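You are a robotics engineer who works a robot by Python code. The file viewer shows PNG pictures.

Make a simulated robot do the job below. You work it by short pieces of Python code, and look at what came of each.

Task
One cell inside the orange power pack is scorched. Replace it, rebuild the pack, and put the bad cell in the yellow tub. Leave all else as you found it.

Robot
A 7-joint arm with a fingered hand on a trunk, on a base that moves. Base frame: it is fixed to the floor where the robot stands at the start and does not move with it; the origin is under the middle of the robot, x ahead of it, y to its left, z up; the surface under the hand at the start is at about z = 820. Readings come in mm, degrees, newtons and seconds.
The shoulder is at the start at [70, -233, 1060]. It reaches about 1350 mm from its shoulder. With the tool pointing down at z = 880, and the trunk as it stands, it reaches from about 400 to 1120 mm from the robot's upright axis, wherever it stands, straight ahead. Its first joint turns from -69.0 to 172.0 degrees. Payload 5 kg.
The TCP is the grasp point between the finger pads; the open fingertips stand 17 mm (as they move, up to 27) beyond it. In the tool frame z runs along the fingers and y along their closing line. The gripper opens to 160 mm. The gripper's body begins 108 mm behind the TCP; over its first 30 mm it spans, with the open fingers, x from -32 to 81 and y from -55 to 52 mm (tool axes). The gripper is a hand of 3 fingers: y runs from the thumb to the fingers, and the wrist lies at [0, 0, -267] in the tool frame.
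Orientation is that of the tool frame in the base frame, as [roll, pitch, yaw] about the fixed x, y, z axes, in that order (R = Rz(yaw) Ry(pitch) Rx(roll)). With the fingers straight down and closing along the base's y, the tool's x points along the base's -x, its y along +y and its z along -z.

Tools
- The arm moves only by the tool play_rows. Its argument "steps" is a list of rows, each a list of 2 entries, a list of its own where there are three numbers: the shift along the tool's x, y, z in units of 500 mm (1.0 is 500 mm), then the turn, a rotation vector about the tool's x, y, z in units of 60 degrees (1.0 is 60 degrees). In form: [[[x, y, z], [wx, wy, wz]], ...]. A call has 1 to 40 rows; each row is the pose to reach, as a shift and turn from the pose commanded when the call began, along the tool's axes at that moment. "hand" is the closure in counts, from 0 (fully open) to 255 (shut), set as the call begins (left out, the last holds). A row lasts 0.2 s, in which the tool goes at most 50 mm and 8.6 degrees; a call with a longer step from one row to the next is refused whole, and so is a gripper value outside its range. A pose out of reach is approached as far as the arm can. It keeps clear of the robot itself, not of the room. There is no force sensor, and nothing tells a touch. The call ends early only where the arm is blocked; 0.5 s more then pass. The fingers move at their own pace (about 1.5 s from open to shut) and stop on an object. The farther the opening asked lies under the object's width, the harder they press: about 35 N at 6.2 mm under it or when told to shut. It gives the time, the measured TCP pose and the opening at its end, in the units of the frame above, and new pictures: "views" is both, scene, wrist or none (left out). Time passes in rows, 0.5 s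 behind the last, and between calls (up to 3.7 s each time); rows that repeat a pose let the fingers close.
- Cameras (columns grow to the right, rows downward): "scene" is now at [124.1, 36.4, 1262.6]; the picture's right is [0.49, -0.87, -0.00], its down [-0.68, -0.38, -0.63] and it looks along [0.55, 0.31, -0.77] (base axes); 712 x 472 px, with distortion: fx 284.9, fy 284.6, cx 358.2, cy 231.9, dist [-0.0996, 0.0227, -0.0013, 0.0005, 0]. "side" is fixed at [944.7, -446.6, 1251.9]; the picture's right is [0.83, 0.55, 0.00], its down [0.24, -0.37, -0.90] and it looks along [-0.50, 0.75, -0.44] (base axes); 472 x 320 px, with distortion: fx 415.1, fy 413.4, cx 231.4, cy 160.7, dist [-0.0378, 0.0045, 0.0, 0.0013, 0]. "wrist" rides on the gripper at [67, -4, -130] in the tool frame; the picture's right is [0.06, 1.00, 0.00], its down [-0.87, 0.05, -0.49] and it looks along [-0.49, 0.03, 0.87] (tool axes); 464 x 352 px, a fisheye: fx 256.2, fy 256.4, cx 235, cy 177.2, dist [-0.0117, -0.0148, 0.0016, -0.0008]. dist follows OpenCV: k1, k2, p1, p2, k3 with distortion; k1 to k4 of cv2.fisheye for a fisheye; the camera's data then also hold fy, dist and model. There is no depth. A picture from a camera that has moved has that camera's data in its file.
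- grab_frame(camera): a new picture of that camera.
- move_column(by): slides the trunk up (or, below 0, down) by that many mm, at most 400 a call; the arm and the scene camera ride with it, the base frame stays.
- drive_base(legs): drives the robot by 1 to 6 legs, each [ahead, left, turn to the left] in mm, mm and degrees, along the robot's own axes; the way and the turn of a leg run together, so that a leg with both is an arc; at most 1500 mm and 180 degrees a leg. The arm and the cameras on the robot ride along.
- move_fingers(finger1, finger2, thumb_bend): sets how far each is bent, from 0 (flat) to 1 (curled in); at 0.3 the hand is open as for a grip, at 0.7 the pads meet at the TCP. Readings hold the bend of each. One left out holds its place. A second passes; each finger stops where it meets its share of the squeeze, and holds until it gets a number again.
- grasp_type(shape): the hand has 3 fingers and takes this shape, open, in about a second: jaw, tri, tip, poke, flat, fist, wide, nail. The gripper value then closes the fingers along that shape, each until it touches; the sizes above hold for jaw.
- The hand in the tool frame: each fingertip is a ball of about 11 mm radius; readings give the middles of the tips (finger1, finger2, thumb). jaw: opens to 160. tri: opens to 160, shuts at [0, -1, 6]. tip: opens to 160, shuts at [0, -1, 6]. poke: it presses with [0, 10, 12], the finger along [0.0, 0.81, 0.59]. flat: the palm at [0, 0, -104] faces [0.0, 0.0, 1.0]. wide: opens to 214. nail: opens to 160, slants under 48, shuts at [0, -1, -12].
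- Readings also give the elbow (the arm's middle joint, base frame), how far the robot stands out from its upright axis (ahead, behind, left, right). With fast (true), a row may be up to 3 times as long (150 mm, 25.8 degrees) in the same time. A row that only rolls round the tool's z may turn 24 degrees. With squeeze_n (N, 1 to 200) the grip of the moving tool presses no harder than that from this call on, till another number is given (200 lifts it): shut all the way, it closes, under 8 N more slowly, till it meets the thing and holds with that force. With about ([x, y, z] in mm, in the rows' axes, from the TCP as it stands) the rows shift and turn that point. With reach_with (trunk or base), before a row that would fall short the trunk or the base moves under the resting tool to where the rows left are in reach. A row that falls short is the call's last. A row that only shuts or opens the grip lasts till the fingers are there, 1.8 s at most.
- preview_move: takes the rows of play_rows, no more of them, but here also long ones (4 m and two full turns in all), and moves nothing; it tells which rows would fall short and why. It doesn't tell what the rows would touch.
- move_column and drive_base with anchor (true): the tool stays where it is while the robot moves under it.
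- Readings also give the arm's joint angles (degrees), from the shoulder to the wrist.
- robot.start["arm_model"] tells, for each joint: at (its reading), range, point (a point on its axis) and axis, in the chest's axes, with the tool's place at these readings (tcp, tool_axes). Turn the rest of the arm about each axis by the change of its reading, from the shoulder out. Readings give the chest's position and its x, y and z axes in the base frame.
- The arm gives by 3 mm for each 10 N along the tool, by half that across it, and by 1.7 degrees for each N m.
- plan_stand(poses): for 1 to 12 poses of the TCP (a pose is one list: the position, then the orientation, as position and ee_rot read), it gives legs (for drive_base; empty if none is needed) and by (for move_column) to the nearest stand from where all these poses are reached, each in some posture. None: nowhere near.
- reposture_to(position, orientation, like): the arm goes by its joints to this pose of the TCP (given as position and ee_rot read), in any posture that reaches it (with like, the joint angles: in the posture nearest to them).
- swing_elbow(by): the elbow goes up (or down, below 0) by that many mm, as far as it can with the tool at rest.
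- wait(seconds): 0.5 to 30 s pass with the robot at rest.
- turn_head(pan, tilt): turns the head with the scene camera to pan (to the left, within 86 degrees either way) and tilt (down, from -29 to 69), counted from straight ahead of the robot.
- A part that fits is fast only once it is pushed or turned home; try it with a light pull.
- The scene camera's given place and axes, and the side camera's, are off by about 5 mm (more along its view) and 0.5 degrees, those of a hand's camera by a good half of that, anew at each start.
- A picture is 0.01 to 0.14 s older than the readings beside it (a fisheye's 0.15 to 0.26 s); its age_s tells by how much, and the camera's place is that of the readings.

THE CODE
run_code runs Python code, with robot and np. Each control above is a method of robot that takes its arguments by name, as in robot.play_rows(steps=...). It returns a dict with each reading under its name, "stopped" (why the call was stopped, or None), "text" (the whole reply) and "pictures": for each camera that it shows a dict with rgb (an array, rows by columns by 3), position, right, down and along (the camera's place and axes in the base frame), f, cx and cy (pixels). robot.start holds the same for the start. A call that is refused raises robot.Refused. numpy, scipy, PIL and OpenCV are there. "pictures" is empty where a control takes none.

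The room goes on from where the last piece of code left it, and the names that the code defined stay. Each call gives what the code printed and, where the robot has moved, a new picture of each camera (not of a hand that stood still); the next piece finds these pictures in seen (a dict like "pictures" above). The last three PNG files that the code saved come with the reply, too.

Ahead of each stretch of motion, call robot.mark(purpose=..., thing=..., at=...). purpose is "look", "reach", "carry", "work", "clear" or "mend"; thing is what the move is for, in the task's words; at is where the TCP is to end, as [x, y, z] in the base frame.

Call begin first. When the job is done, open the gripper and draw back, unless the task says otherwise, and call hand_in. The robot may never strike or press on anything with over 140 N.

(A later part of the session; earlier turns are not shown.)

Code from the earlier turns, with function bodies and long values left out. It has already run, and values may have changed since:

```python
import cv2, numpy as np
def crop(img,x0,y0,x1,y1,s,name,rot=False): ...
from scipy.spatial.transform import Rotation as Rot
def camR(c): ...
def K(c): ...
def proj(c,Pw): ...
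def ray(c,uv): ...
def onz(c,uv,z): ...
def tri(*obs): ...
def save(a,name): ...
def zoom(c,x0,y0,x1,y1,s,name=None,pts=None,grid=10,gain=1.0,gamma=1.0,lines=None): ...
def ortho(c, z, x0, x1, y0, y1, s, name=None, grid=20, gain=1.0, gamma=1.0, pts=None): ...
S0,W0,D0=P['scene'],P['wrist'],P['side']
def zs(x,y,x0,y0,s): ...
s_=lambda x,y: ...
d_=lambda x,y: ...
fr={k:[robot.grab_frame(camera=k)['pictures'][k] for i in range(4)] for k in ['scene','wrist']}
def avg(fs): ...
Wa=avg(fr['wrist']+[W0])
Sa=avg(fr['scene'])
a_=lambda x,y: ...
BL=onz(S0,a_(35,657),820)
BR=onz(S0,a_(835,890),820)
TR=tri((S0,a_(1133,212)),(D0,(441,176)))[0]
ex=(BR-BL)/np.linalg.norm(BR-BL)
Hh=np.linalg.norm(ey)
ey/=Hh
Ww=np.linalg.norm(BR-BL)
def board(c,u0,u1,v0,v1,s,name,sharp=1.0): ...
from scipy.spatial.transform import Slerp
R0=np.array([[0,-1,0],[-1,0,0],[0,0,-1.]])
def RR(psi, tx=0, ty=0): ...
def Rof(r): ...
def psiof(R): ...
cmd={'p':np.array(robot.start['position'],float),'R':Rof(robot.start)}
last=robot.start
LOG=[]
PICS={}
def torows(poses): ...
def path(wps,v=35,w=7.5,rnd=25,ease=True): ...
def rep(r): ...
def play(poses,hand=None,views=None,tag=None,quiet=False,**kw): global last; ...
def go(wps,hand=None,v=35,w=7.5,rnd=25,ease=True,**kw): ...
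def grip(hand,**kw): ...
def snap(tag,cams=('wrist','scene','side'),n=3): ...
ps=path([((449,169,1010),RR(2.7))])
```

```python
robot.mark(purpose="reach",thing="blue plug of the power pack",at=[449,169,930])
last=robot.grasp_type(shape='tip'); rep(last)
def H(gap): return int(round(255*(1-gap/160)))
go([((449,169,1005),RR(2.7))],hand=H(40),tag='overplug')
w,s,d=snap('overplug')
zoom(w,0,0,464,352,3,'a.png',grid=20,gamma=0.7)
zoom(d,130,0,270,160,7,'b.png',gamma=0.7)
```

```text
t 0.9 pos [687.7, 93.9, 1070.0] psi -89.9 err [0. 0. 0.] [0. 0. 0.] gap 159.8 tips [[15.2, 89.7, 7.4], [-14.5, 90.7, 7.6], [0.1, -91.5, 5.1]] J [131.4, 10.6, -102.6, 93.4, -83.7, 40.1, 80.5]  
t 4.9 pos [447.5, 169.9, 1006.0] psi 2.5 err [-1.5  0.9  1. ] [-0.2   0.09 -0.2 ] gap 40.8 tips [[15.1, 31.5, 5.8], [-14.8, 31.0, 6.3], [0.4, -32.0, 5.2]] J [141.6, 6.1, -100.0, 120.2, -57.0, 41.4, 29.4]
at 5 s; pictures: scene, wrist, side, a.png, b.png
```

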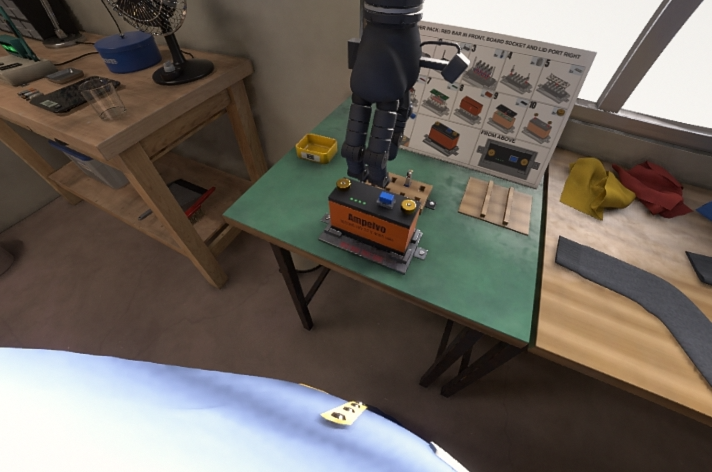

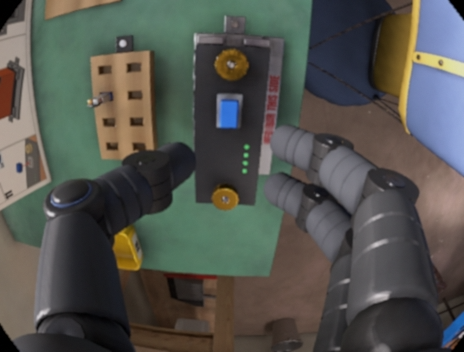

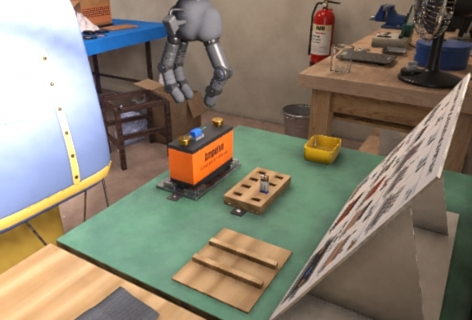

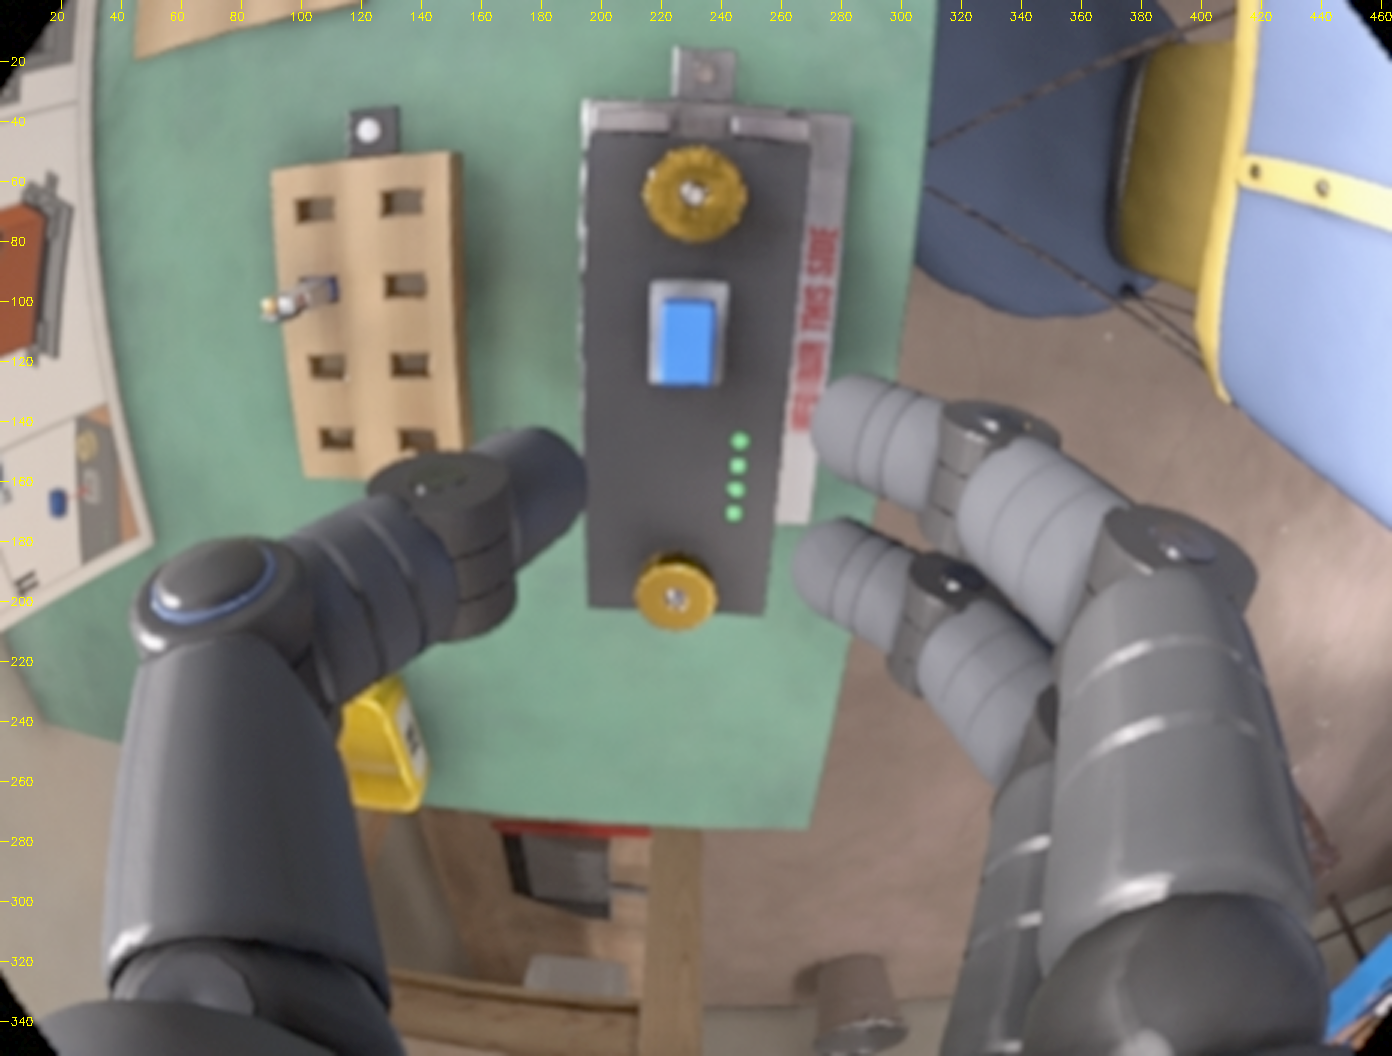

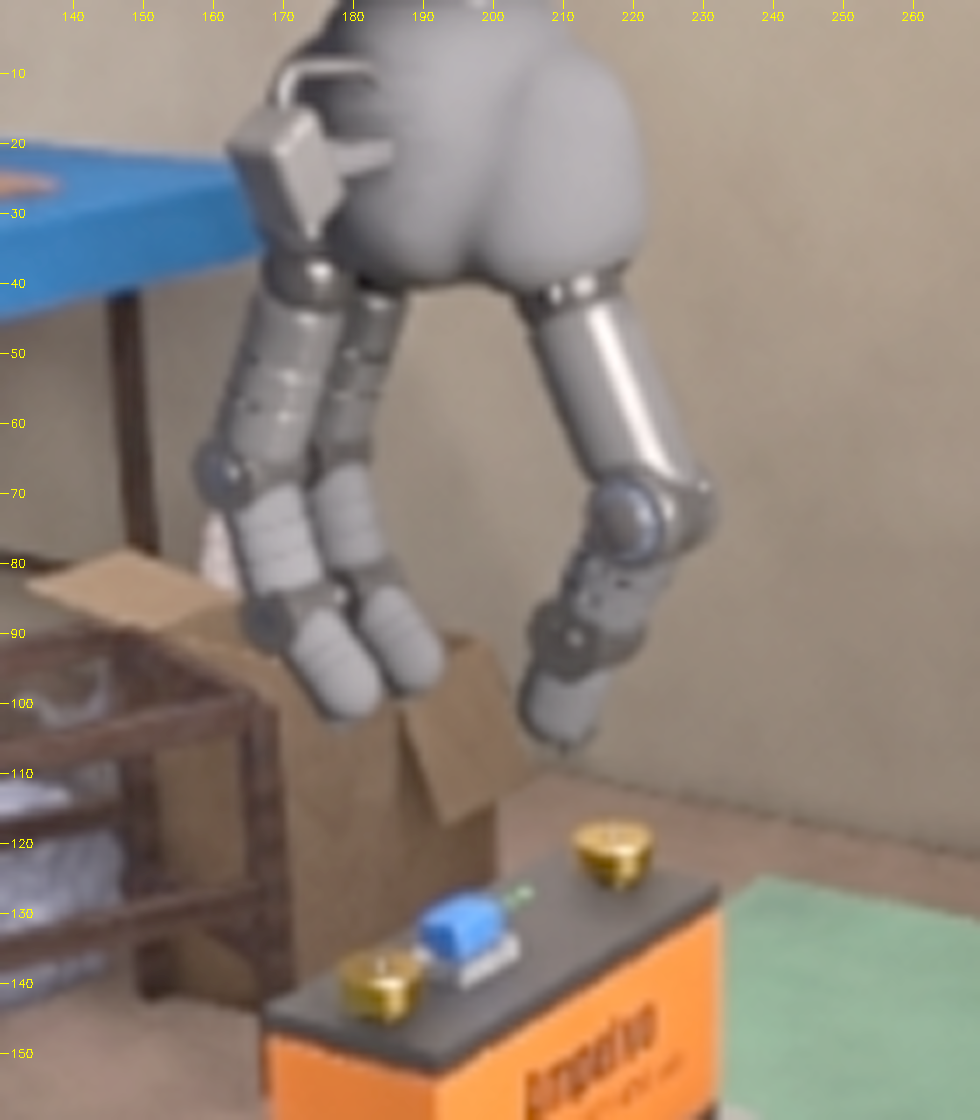

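```python
def tipsW(c): return c['tcp']+c['tips']@c['Rt'].T
def circ(cen,r,n=24,ax=None):
    t=np.linspace(0,2*np.pi,n+1); return np.array(cen)+r*np.c_[np.cos(t),np.sin(t),0*t]
def ball(c,cen,r=11):
    v=np.array(cen)-c['position']; D=np.linalg.norm(v); v/=D; a=np.cross(v,[0.3,0.5,0.8]); a/=np.linalg.norm(a); b=np.cross(v,a)
    t=np.linspace(0,2*np.pi,25); rr=r*np.sqrt(1-(r/D)**2)
    return np.array(cen)-v*r*r/D+rr*(np.cos(t)[:,None]*a+np.sin(t)[:,None]*b)
zoom(w,150,30,320,220,6,'a.png',gamma=0.7,lines=[ball(w,t) for t in tipsW(w)],pts=[[444.7,250.3,932.2],[450.6,128.8,932.6],[449,168.6,935.2],[420.8,112,918],[480.7,116.6,917],[474.3,267.8,916.2]])
zoom(d,160,70,240,160,11,'b.png',gamma=0.8,lines=[ball(d,t) for t in tipsW(w)])
zoom(s,320,130,430,230,9,'c.png',gamma=0.6,lines=[ball(s,t) for t in tipsW(w)])
print(w['position'],w['Rt'].T@(w['position']-w['tcp']),w['Rt'].T@camR(w)); print(s['position'],last['chest position'])
```

```text
[ 454.   104.7 1137. ] [  65.87834683   -3.42158577 -130.77700933] [[ 0.06229065 -0.870522   -0.48817141]
 [ 0.99805712  0.05499967  0.02927498]
 [ 0.00136475 -0.48904651  0.87225664]]
[ 122.7   36.9 1262.7] [3.2, -2.1, 1058.8]
at 5 s; pictures: a.png, b.png, c.png
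```

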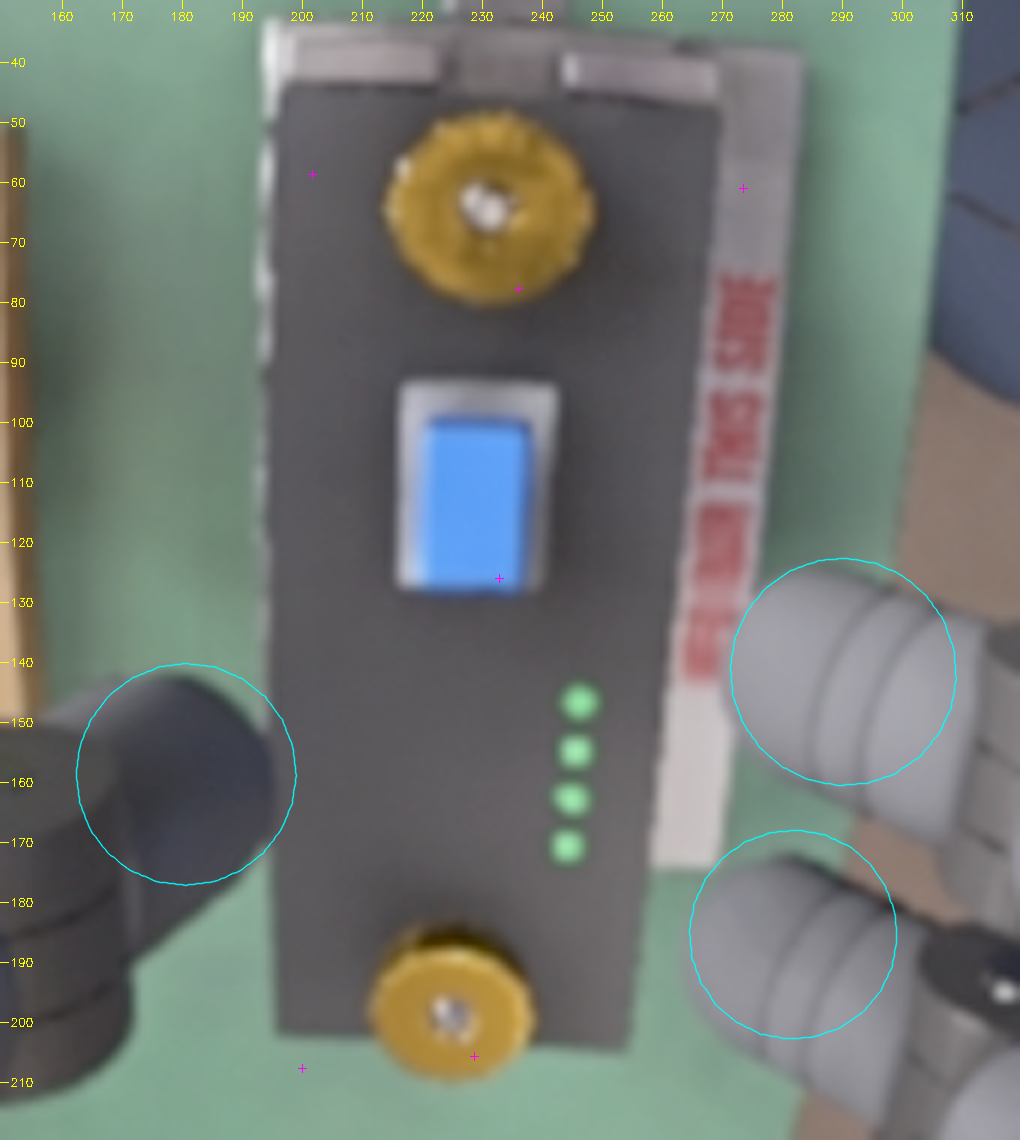

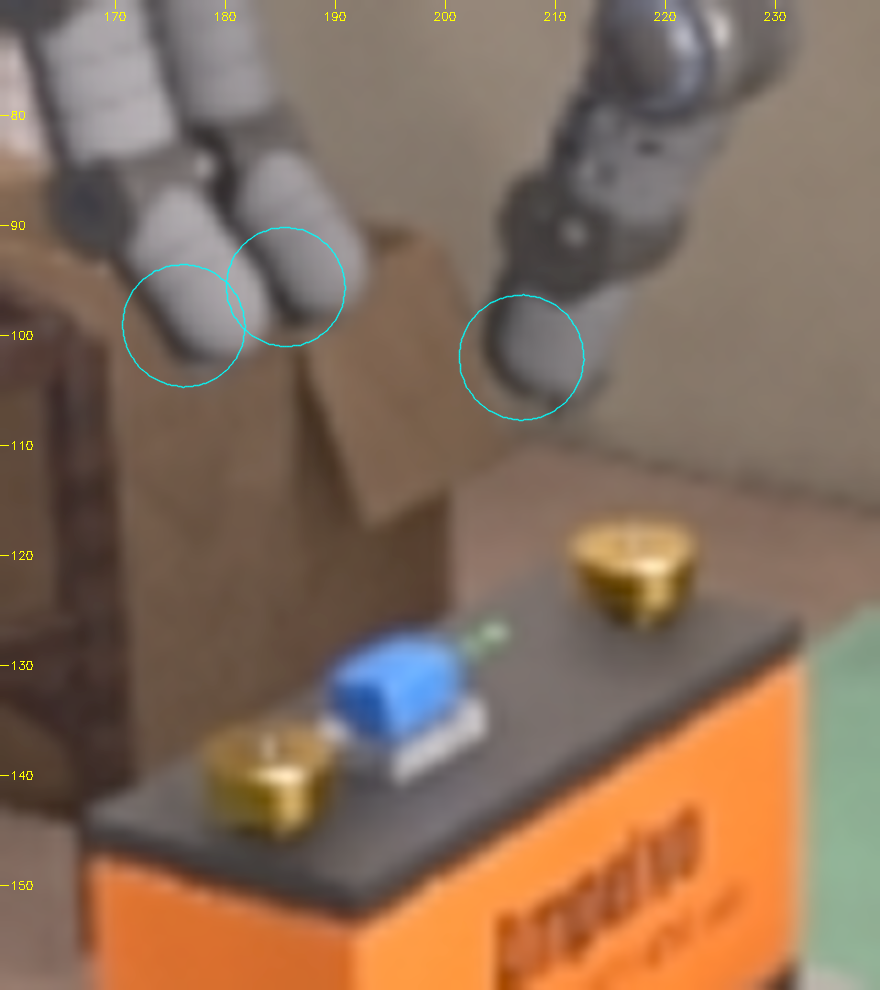

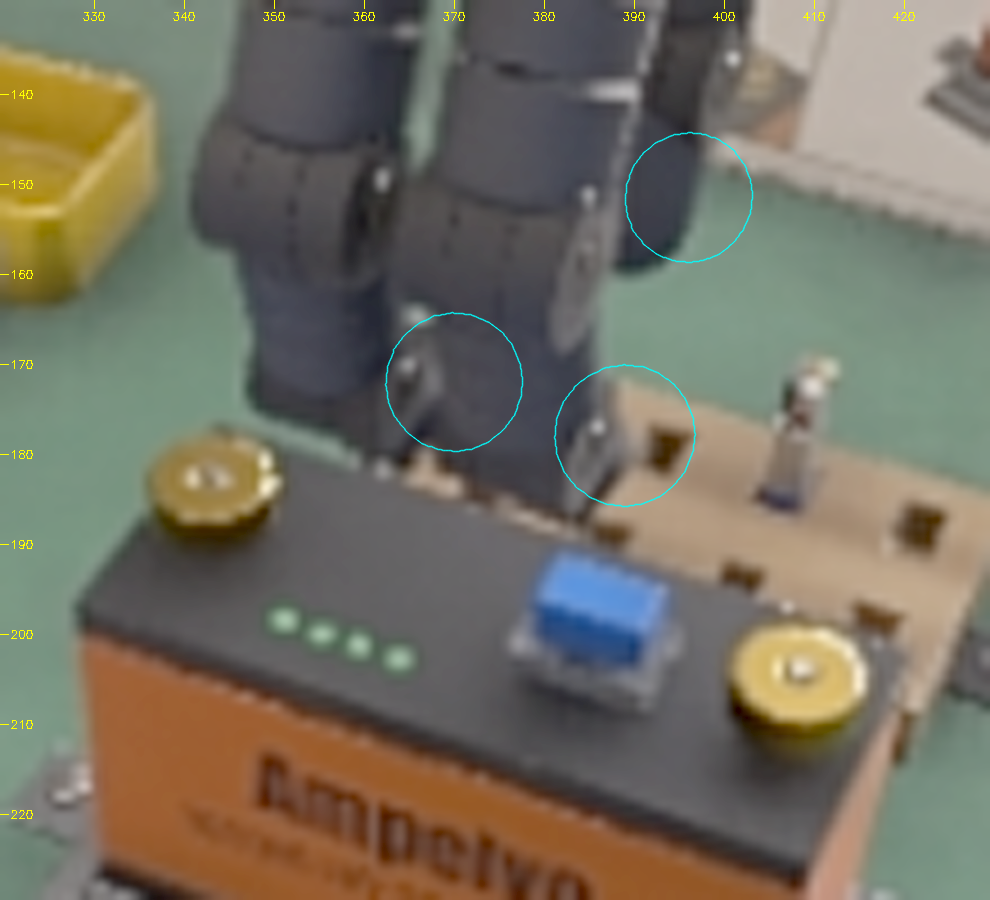

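```python
from scipy.optimize import least_squares
OBS=[]  # (tag,cam,name,uv,sigma)
def add(tag,cam,z,items,sig=0.5):
    for n,(x,y) in items.items():
        OBS[:]=[o for o in OBS if o[:3]!=(tag,cam,n)]
        OBS.append((tag,cam,n,np.array(zs(x,y,*z) if z else (x,y),float),sig))
add('overplug','wrist',(150,30,6),dict(nutR=(490,208),nutL=(453,1016),plug=(475,510),lidBR=(283,88),lidFR=(720,107),lidBL=(275,1032),lidFL=(630,1052),led1=(580,702),led2=(576,751),led3=(572,799),led4=(567,846)))
add('overplug','wrist',(150,30,6),dict(tip2=(175,775),tip0=(826,670),tip1=(780,952)),1.5)
add('overplug','wrist',(0,0,3),dict(boltR=(706,72),rboltR=(368,130),hB1=(314,210),hB3=(326,366),hB4=(336,438),hF1=(402,203),hF2=(405,286),hF3=(410,364),rackBR=(272,171),rackBL=(306,476)))
add('start','wrist',(90,0,4),dict(rboltR=(623,97),rboltL=(1063,148),hF1=(719,47),hF2=(819,53),hF3=(914,66),hF4=(1005,82),hB1=(715,156),hB3=(909,173),hB4=(999,187),rackBR=(655,210),rackBL=(1044,248),restFL=(453,114),restFR=(68,158),restBR=(99,473),restBL=(460,459)))
add('start','scene',(310,155,8),dict(nutL=(266,226),nutR=(789,399),lidFR=(797,568),lidBR=(884,378),lidBL=(270,178),lidFL=(143,340),plug=(610,326),boltR=(890,775),rboltR=(973,385),rboltL=(430,208),rackBR=(980,248),rackBL=(522,104),hB4=(559,163),hB3=(668,198),hB1=(897,268),led4=(329,352),led3=(362,364),led2=(396,376),led1=(431,386)))
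add('start','scene',(290,130,5),dict(restFL=(841,405),restFR=(1192,521),restBL=(902,234),restBR=(1211,328)),0.7)
add('start','side',(150,105,8),dict(nutL=(541,115),nutR=(276,263),lidFR=(140,316),lidBR=(340,369),lidBL=(664,174),plug=(368,203),boltR=(196,732),rboltR=(708,846),rackBR=(888,815),rackBL=(1130,570),hB4=(1034,579),hB1=(846,756),hF1=(701,712),hF2=(768,651),hF3=(830,595),hF4=(895,541)))
add('overplug','side',(160,70,11),dict(tip0=(217,310),tip1=(317,272),tip2=(542,345)),0.8)
add('overplug','scene',(320,130,9),dict(nutL=(211,478),nutR=(799,668),led4=(285,620),led3=(322,633),led2=(359,645),led1=(399,658),lidFL=(78,598),hB1=(921,526),hB3=(665,450)))
add('overplug','scene',(320,130,9),dict(tip2=(632,205)),1.5)
CAL={k:np.zeros(6) for k in ['wrist','scene','side']}; PT={}; PE={}
def fix(c,cam,x=None,pe=None):
    x=CAL[cam] if x is None else x
    R=camR(c); p=c['position']+R@x[:3]; R=R@Rot.from_rotvec(np.radians(x[3:])).as_matrix()
    if pe is not None:
        p=p+pe[:3]; R=Rot.from_rotvec(np.radians(pe[3:])).as_matrix()@R
    o=dict(c); o['position']=p; o['right'],o['down'],o['along']=R.T; return o
def bundle(verbose=True):
    names=sorted({o[2] for o in OBS if not o[2].startswith('tip')})
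    views=sorted({o[:2] for o in OBS if o[1]!='side'})
    for n in names:
        if n not in PT:
            ob=[(fix(PICS[t][c],c),uv) for t,c,m,uv,sg in OBS if m==n]
            PT[n]=tri(*ob)[0] if len(ob)>1 else onz(ob[0][0],ob[0][1],850)
    cams=['wrist','scene','side']
    x0=np.r_[np.concatenate([CAL[k] for k in cams]),np.zeros(6*len(views)),np.concatenate([PT[n] for n in names])]
    grp={}
    for o in OBS: grp.setdefault(o[:2],[]).append(o)
    def un(x):
        return {k:x[6*i:6*i+6] for i,k in enumerate(cams)},{v:x[18+6*i:24+6*i] for i,v in enumerate(views)},{n:x[18+6*len(views)+3*i:][:3] for i,n in enumerate(names)}
    def res(x,raw=False):
        C,E,Q=un(x); r=[]; out=[]
        for (t,k),os_ in grp.items():
            c=fix(PICS[t][k],k,C[k],E.get((t,k)))
            pts=[tipsW(PICS[t]['wrist'])[int(o[2][3])] if o[2].startswith('tip') else Q[o[2]] for o in os_]
            e=proj(c,pts)-np.array([o[3] for o in os_]); out+=[(o[:3],ee) for o,ee in zip(os_,e)]
            r.append((e/np.array([o[4] for o in os_])[:,None]).ravel())
        if raw: return out
        r.append(C['wrist']/[2,2,3,.3,.3,.3]); r.append(C['scene']/[4,4,7,.5,.5,.5]); r.append(C['side']/[4,4,7,.5,.5,.5])
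        for v in views: r.append(E[v]/[.5,.5,.5,.08,.08,.08])
        r.append((x[18+6*len(views):]-x0[18+6*len(views):])/200)
        return np.concatenate(r)
    sol=least_squares(res,x0,loss='soft_l1',f_scale=2)
    C,E,Q=un(sol.x); CAL.update(C); PE.update(E); PT.update(Q)
    if verbose:
        for k in cams: print(k,C[k].round(2))
        for n in names: print(n,Q[n].round(1),end='; ')
        out=res(sol.x,True); print('\nrms',np.sqrt(np.mean([e**2 for o,e in out])).round(2),[(o,e.round(1).tolist()) for o,e in out if np.abs(e).max()>1.0])
bundle()
```

```text
wrist [ 1.41 -0.79  3.07 -0.09  0.13  0.04]
scene [ 3.65 -2.39 -6.16 -0.18  0.61  0.38]
side [-2.04  0.87 -3.46 -0.11 -0.2  -0.18]
boltR [455.2  76.6 824.2]; hB1 [609.1 135.5 839.3]; hB3 [605.5 203.9 839.1]; hB4 [604.  238.2 839.1]; hF1 [569.2 133.9 838.5]; hF2 [566.9 168.  839.2]; hF3 [565.2 201.6 839.4]; hF4 [563.7 236.3 839.5]; led1 [432.7 190.8 921.1]; led2 [432.2 199.1 920.7]; led3 [431.8 207.2 920.7]; led4 [431.6 215.3 920.7]; lidBL [476.5 256.8 919.4]; lidBR [483.1 105.4 919.9]; lidFL [416.1 253.1 921.1]; lidFR [424.1 101.9 920. ]; nutL [446.9 239.8 934.8]; nutR [453.4 118.8 934.9]; plug [451.3 158.5 937.8]; rackBL [622.8 259.  838.8]; rackBR [630.3 117.4 839.2]; rboltL [581.8 268.5 826.2]; rboltR [590.6 103.4 825.1]; restBL [729.3  51.5 820.8]; restBR [736.3 -98.5 821.6]; restFL [598.6  44.8 822.5]; restFR [ 606.1 -105.2  822.7]; 
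rms 0.31 [(('overplug', 'wrist', 'tip2'), [-2.2, 0.7]), (('overplug', 'wrist', 'tip0'), [1.1, 0.7]), (('overplug', 'wrist', 'tip1'), [0.3, -1.7])]
at 5 s; pictures: none, as the robot has not moved
```

```python
robot.mark(purpose="reach",thing="blue plug of the power pack",at=[451.3,158.5,940])
go([((451.8,158.3,960),RR(2.8))],hand=H(28),tag='plug2')
w,s,d=snap('plug2')
def F(tag,cam): return fix(PICS[tag][cam],cam,None,PE.get((tag,cam)))
wf=F('plug2','wrist')
zoom(wf,150,10,320,260,5,'a.png',gamma=0.7,lines=[ball(wf,t) for t in tipsW(w)],pts=list(PT.values()))
df=F('plug2','side')
zoom(df,160,80,240,160,11,'b.png',gamma=0.8,lines=[ball(df,t) for t in tipsW(w)])
print(w['position'],w['Rt'].T@(w['position']-w['tcp']))
```

```text
t 6.2 pos [451.2, 159.2, 962.6] psi 2.5 err [-0.6  0.9  2.6] [-0.2   0.09 -0.3 ] gap 27.6 tips [[14.6, 23.8, 5.7], [-15.1, 23.2, 6.1], [-0.3, -25.7, 3.5]] J [138.9, 5.9, -102.0, 122.9, -55.7, 36.7, 30.7]  
[ 458.2   93.6 1090.9] [  66.29034849   -3.90837632 -128.07640022]
at 6 s; pictures: scene, wrist, side, a.png, b.png
```

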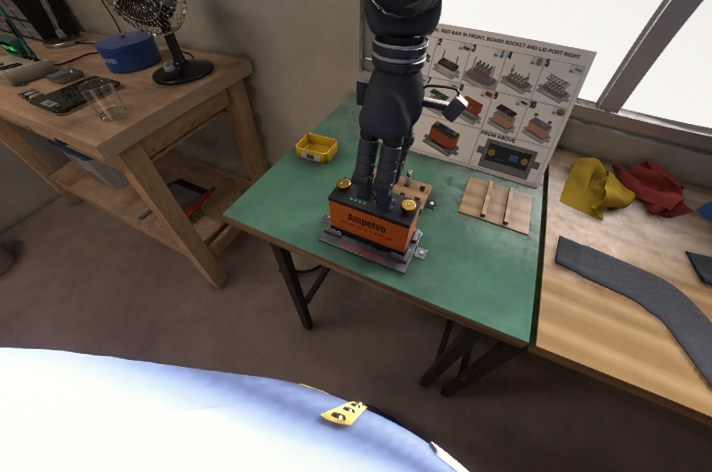

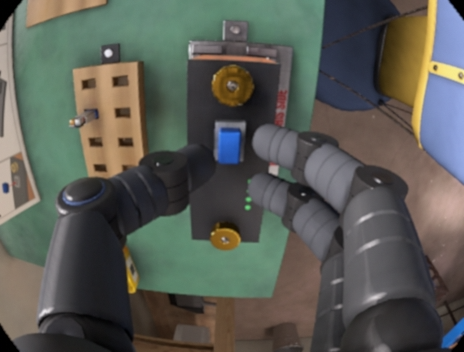

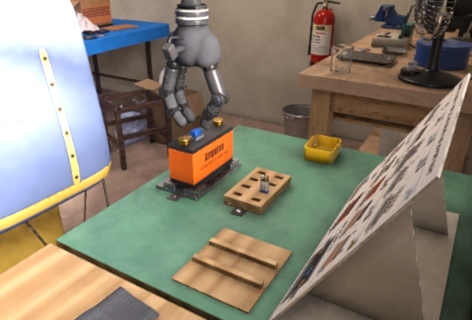

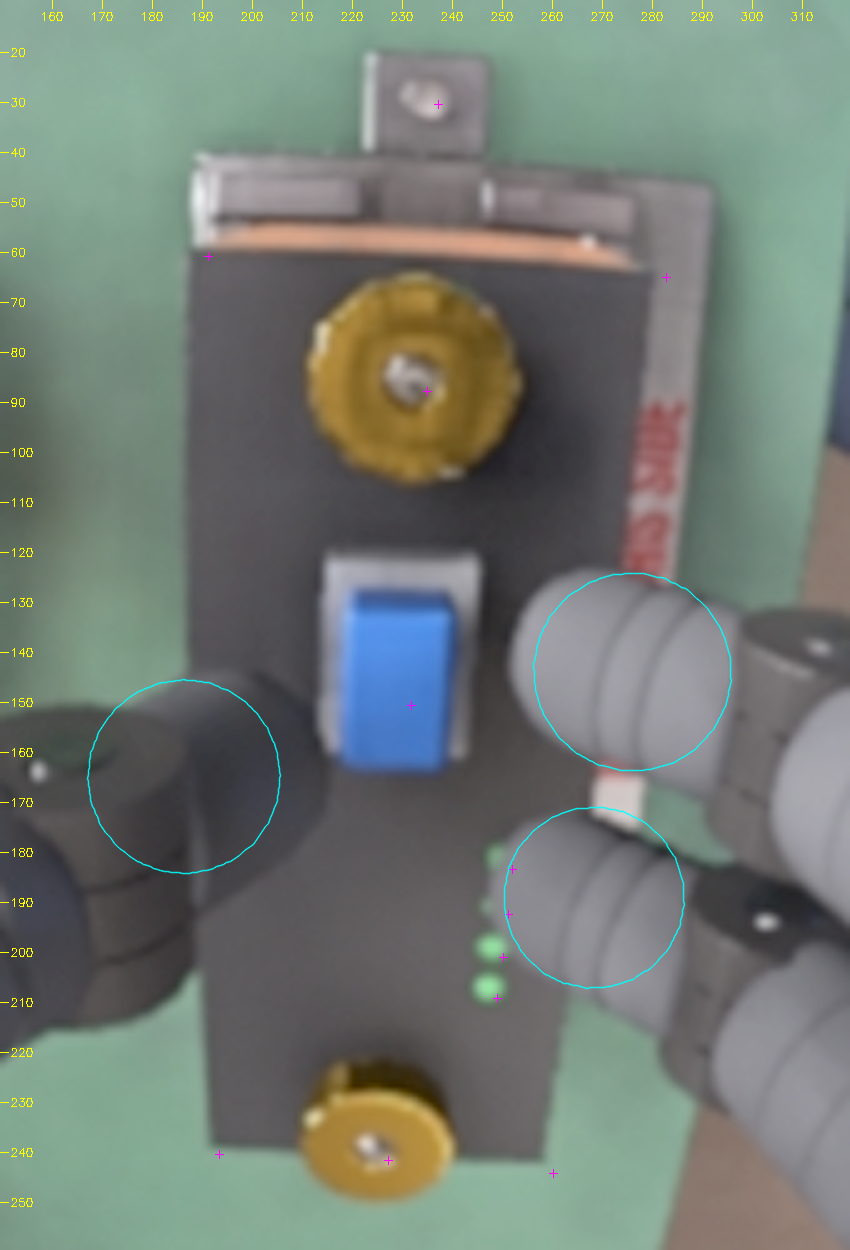

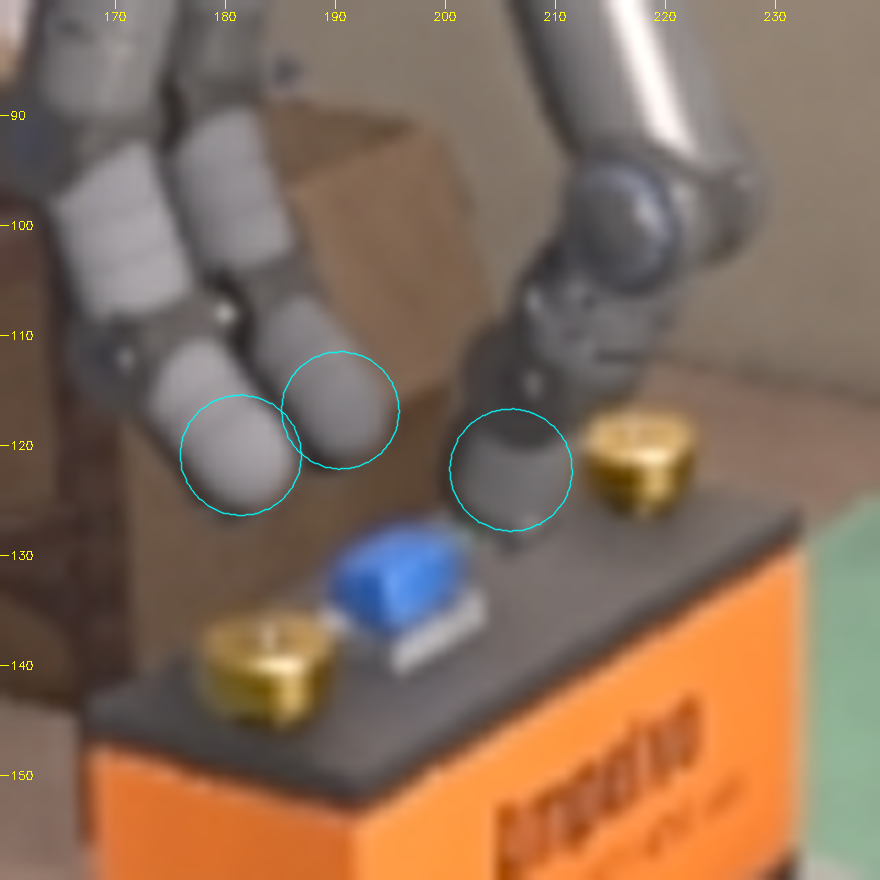

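```python
for i in range(3):
    r=robot.grab_frame(camera='wrist'); print(r['text']); print(r['pictures']['wrist']['position'])
```

```text
taken
[ 458.2   93.6 1090.9]
taken
[ 458.2   93.6 1090.9]
taken
[ 458.2   93.6 1090.9]
at 6 s; pictures: none, as the robot has not moved
```

```python
MR=np.mean([PICS[t]['wrist']['Rt'].T@camR(PICS[t]['wrist']) for t in PICS],0); u_,s__,vt=np.linalg.svd(MR); MR=u_@vt
MP=np.array([66.5,-4,-130.])
SC0=dict(Sa)
def base(tag,cam):
    c=dict(PICS[tag][cam])
    if cam=='wrist':
        c['position']=c['cp']+c['cR']@MP; c['right'],c['down'],c['along']=(c['cR']@MR).T
    elif cam=='scene' and np.linalg.norm(c['position']-SC0['position'])<4 and np.linalg.norm(c['along']-SC0['along'])<0.02:
        for k in ['position','right','down','along']: c[k]=SC0[k]
    return c
def F(tag,cam='wrist'): return fix(base(tag,cam),cam,None,PE.get((tag,cam)))
def tipsG(c,g): return c['cp']+np.array([[15,g-.5,6],[-15,g-.5,6],[0,-g-.5,5]])@c['cR'].T
GG={}
def bundle(verbose=True,only=None):
    names=sorted({o[2] for o in OBS if not o[2].startswith('tip')})
    views=sorted({o[:2] for o in OBS if o[1]!='side'}); gt=sorted({o[0] for o in OBS if o[2].startswith('tip')})
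    for n in names:
        if n not in PT:
            ob=[(F(t,c),uv) for t,c,m,uv,sg in OBS if m==n]
            PT[n]=tri(*ob)[0] if len(ob)>1 else onz(ob[0][0],ob[0][1],850)
    cams=['wrist','scene','side']; nv=18+6*len(views); nn=nv+3*len(names)
    x0=np.r_[np.concatenate([CAL[k] for k in cams]),np.zeros(6*len(views)),np.concatenate([PT[n] for n in names]),[GG.get(t,PICS[t]['wrist']['tips'][0,1]) for t in gt]]
    grp={}
    for o in OBS: grp.setdefault(o[:2],[]).append(o)
    B={k:base(*k) for k in grp}
    def un(x):
        return {k:x[6*i:6*i+6] for i,k in enumerate(cams)},{v:x[18+6*i:24+6*i] for i,v in enumerate(views)},{n:x[nv+3*i:][:3] for i,n in enumerate(names)},dict(zip(gt,x[nn:]))
    def res(x,raw=False):
        C,E,Q,G=un(x); r=[]; out=[]
        for (t,k),os_ in grp.items():
            c=fix(B[(t,k)],k,C[k],E.get((t,k)))
            pts=[tipsG(PICS[t]['wrist'],G[t])[int(o[2][3])] if o[2].startswith('tip') else Q[o[2]] for o in os_]
            uv=proj(c,pts)
            if k=='wrist':
                m=np.array([o[2].startswith('tip') for o in os_])
                if m.any(): uv[m]=proj(fix(B[(t,k)],k,C[k]),np.array(pts)[m])
            e=uv-np.array([o[3] for o in os_]); out+=[(o[:3],ee) for o,ee in zip(os_,e)]
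            r.append((e/np.array([o[4] for o in os_])[:,None]).ravel())
        if raw: return out
        r.append(C['wrist']/[2,2,3,.3,.3,.3]); r.append(C['scene']/[4,4,7,.5,.5,.5]); r.append(C['side']/[4,4,7,.5,.5,.5])
        for v in views: r.append(E[v]/[.4,.4,.4,.08,.08,.08])
        r.append((x[nv:]-x0[nv:])/200)
        return np.concatenate(r)
    sol=least_squares(res,x0,loss='soft_l1',f_scale=2)
    C,E,Q,G=un(sol.x); CAL.update(C); PE.update(E); PT.update(Q); GG.update(G)
    if verbose:
        for k in cams: print(k,C[k].round(2))
        for n in names:
            if only is None or n in only: print(n,Q[n].round(1),end='; ')
        print('\nPE',{v[0]:E[v].round(2).tolist() for v in views if v[1]=='wrist'},{t:round(g,1) for t,g in G.items()})
        out=res(sol.x,True); print('rms',np.sqrt(np.mean([e**2 for o,e in out])).round(2),[(o,e.round(1).tolist()) for o,e in out if np.abs(e).max()>1.0])
add('plug2','wrist',(150,10,5),dict(nutR=(413,378),nutL=(376,1148),plug=(396,688),lidBR=(189,247),lidFR=(651,270),lidBL=(210,1145),lidFL=(544,1161),led3=(491,947),led4=(488,987),boltR=(425,98)))
add('plug2','wrist',(150,10,5),dict(tip0=(603,664),tip1=(580,903),tip2=(231,765)),1.0)
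add('plug2','side',(160,80,11),dict(tip0=(243,460),tip1=(346,414),tip2=(500,482)),0.7)
bundle()
wf=F('plug2')
zoom(wf,60,0,200,190,6,'a.png',gamma=0.7,pts=list(PT.values()))
```

```text
wrist [ 1.56 -1.55  5.39 -0.29  0.    0.07]
scene [ 7.06 -1.76  0.61  0.    0.48  0.21]
side [-2.43  0.76  4.75 -0.17 -0.11 -0.48]
boltR [458.5  77.4 823.9]; hB1 [609.7 135.7 839.8]; hB3 [606.1 203.3 839.7]; hB4 [604.6 237.2 839.8]; hF1 [570.1 134.1 838.8]; hF2 [567.9 167.8 839.7]; hF3 [566.3 201.  840. ]; hF4 [564.6 235.7 839.8]; led1 [435.3 189.6 919.9]; led2 [434.9 197.8 919.5]; led3 [434.5 205.8 919.6]; led4 [434.  213.7 919.7]; lidBL [478.4 254.9 918.7]; lidBR [485.5 105.2 919.1]; lidFL [418.7 251.2 919.9]; lidFR [427.1 101.9 918.8]; nutL [449.3 238.  933.5]; nutR [455.8 118.1 933.8]; plug [453.8 157.1 936.4]; rackBL [623.2 257.8 839.6]; rackBR [630.6 117.8 839.6]; rboltL [582.6 267.2 826.9]; rboltR [591.5 104.  825.7]; restBL [728.8  52.4 822.1]; restBR [735.6 -95.9 823.5]; restFL [599.3  45.7 823.6]; restFR [ 606.8 -102.6  824.3]; 
PE {'overplug': [0.1, -0.41, -0.19, -0.06, -0.03, 0.04], 'plug2': [-0.45, 0.49, 0.33, 0.06, 0.07, -0.03], 'start': [0.24, 0.04, -0.07, -0.0, -0.06, -0.01]} {'overplug': np.float64(30.2), 'plug2': np.float64(20.9)}
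rms 0.39 [(('overplug', 'wrist', 'tip2'), [0.0, 2.9]), (('overplug', 'wrist', 'tip0'), [0.1, 1.2]), (('plug2', 'wrist', 'tip0'), [0.7, -1.1]), (('plug2', 'wrist', 'tip1'), [-0.9, -2.6]), (('plug2', 'wrist', 'tip2'), [-1.0, -0.2]), (('plug2', 'side', 'tip2'), [-1.4, -0.3])]
at 6 s; pictures: a.png
```

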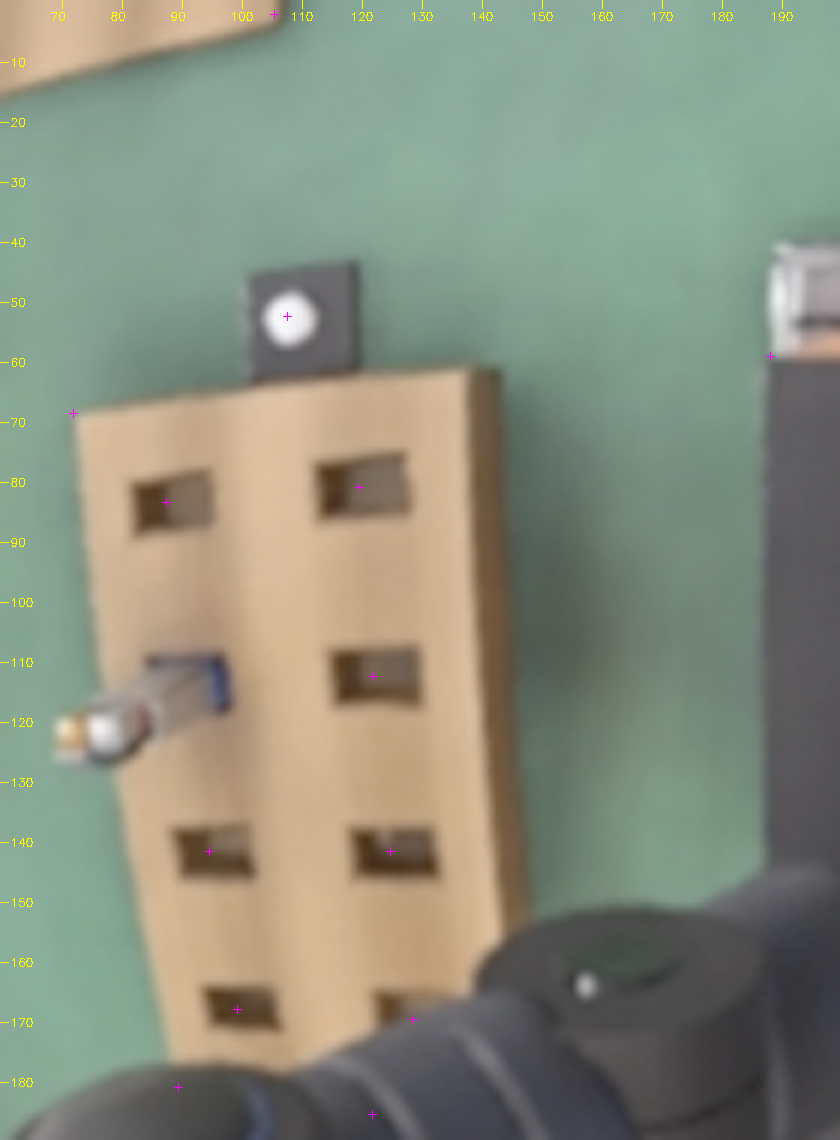

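```python
go([((453.3,157.4,950),RR(2.9)),((453.3,157.4,938.5),None)],v=8,rnd=3,tag='plugdown')
w,s,d=snap('plug3')
grip(255,squeeze_n=25,tag='pluggrip')
w,s,d=snap('plug4')
a=zoom(F('plug3'),170,90,300,230,5,gamma=0.7,pts=list(PT.values())); b=zoom(F('plug4'),170,90,300,230,5,gamma=0.7)
save(np.hstack([a,b]),'a.png')
zoom(F('plug4','side'),160,90,240,160,11,'b.png',gamma=0.8)
```

```text
t 7.3 pos [452.4, 158.9, 939.7] psi 2.5 err [-0.9  1.5  1.2] [-0.2   0.09 -0.4 ] gap 27.9 tips [[14.6, 23.8, 5.7], [-15.1, 23.2, 6.1], [0.2, -25.5, 4.9]] J [137.2, 5.4, -102.9, 123.6, -55.5, 34.3, 30.9]  
t 9.0 pos [453.3, 158.8, 941.0] psi 2.9 err [0.  1.4 2.5] [-0.1   0.09 -0.  ] gap 7.4 tips [[14.5, 15.0, 6.5], [-14.8, 13.5, 7.3], [-0.5, -16.9, 4.3]] J [137.1, 5.6, -102.8, 123.6, -55.4, 34.3, 30.6]
at 9 s; pictures: scene, wrist, side, a.png, b.png
```

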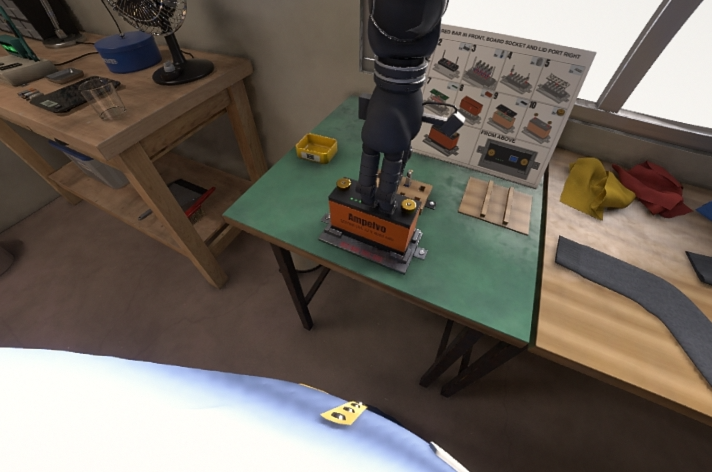

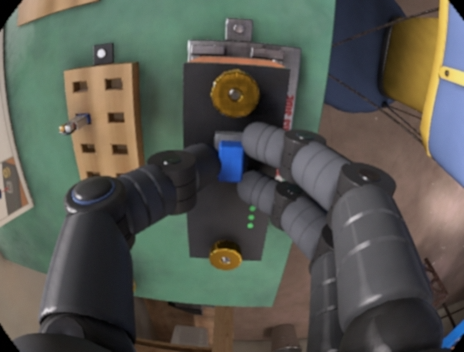

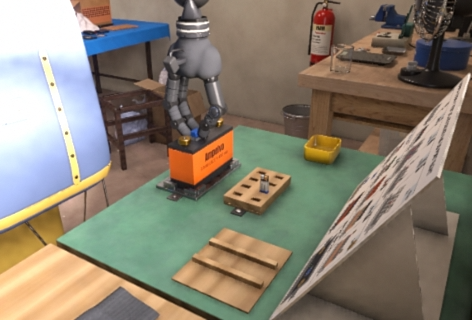

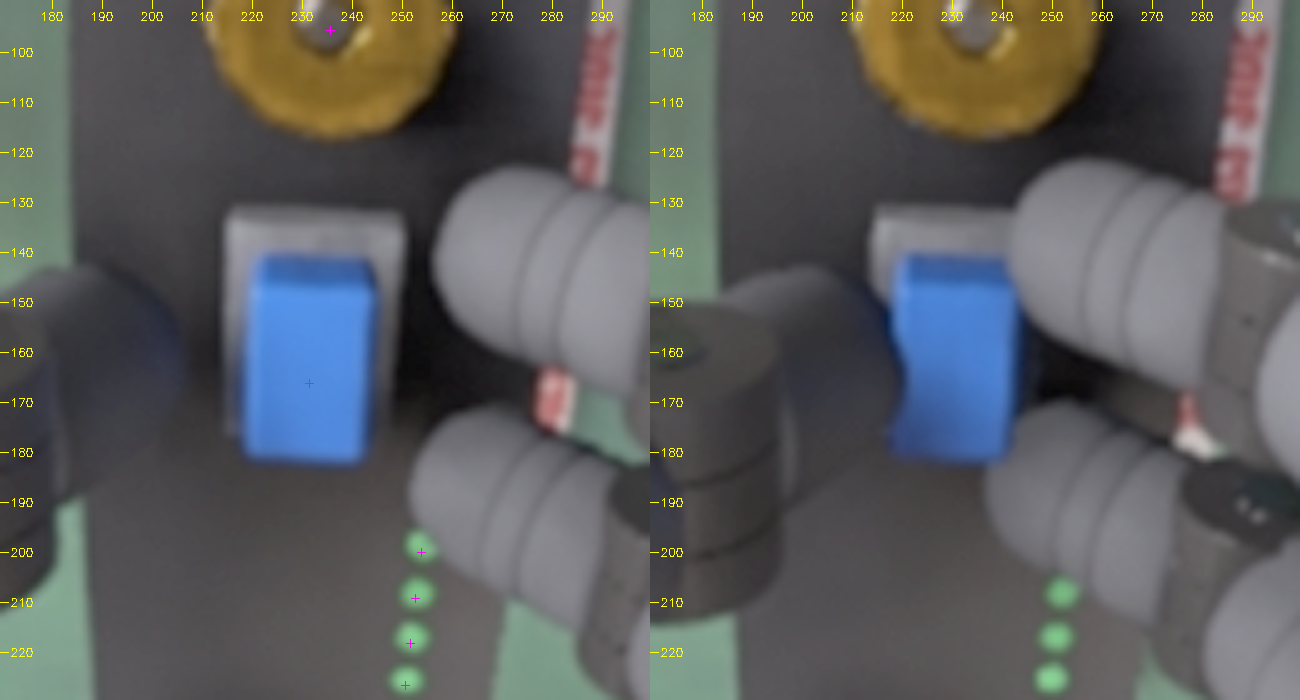

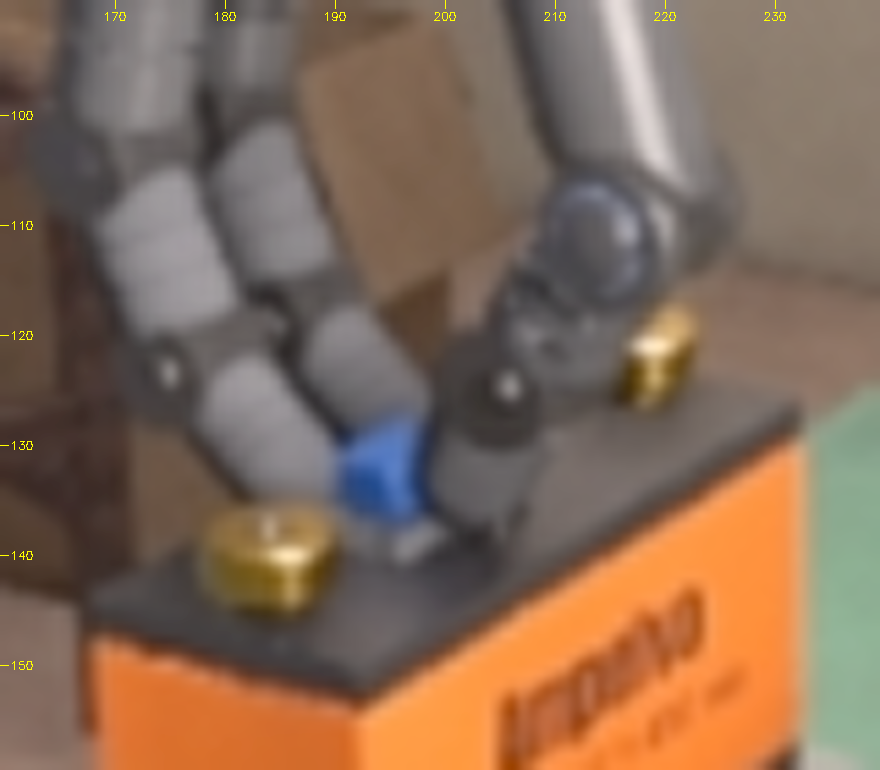

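```python
add('plug3','wrist',(170,90,5),dict(led1=(421,545),led2=(417,593),led3=(412,637),led4=(406,680),plug=(308,374)))
GP={'plug':(cmd['p'].copy(),cmd['R'].copy())}
robot.mark(purpose="work",thing="blue plug of the power pack",at=[453.3,157.4,965])
go([((453.3,157.4,950),None,4),((453.3,157.4,965),None,10)],tag='plugup')
w,s,d=snap('plug5')
a=zoom(F('plug5'),170,70,300,230,6,'a.png',gamma=0.7)
zoom(F('plug5','side'),160,90,240,160,11,'b.png',gamma=0.8)
```

```text
t 10.5 pos [452.7, 157.4, 966.1] psi 2.8 err [-0.6  0.   1.1] [-0.   0.  -0.1] gap 7.9 tips [[15.0, 14.7, 6.8], [-14.7, 13.5, 6.2], [0.4, -16.2, 4.9]] J [139.0, 6.3, -101.9, 122.8, -55.8, 36.9, 29.9]
at 10 s; pictures: scene, wrist, side, a.png, b.png
```

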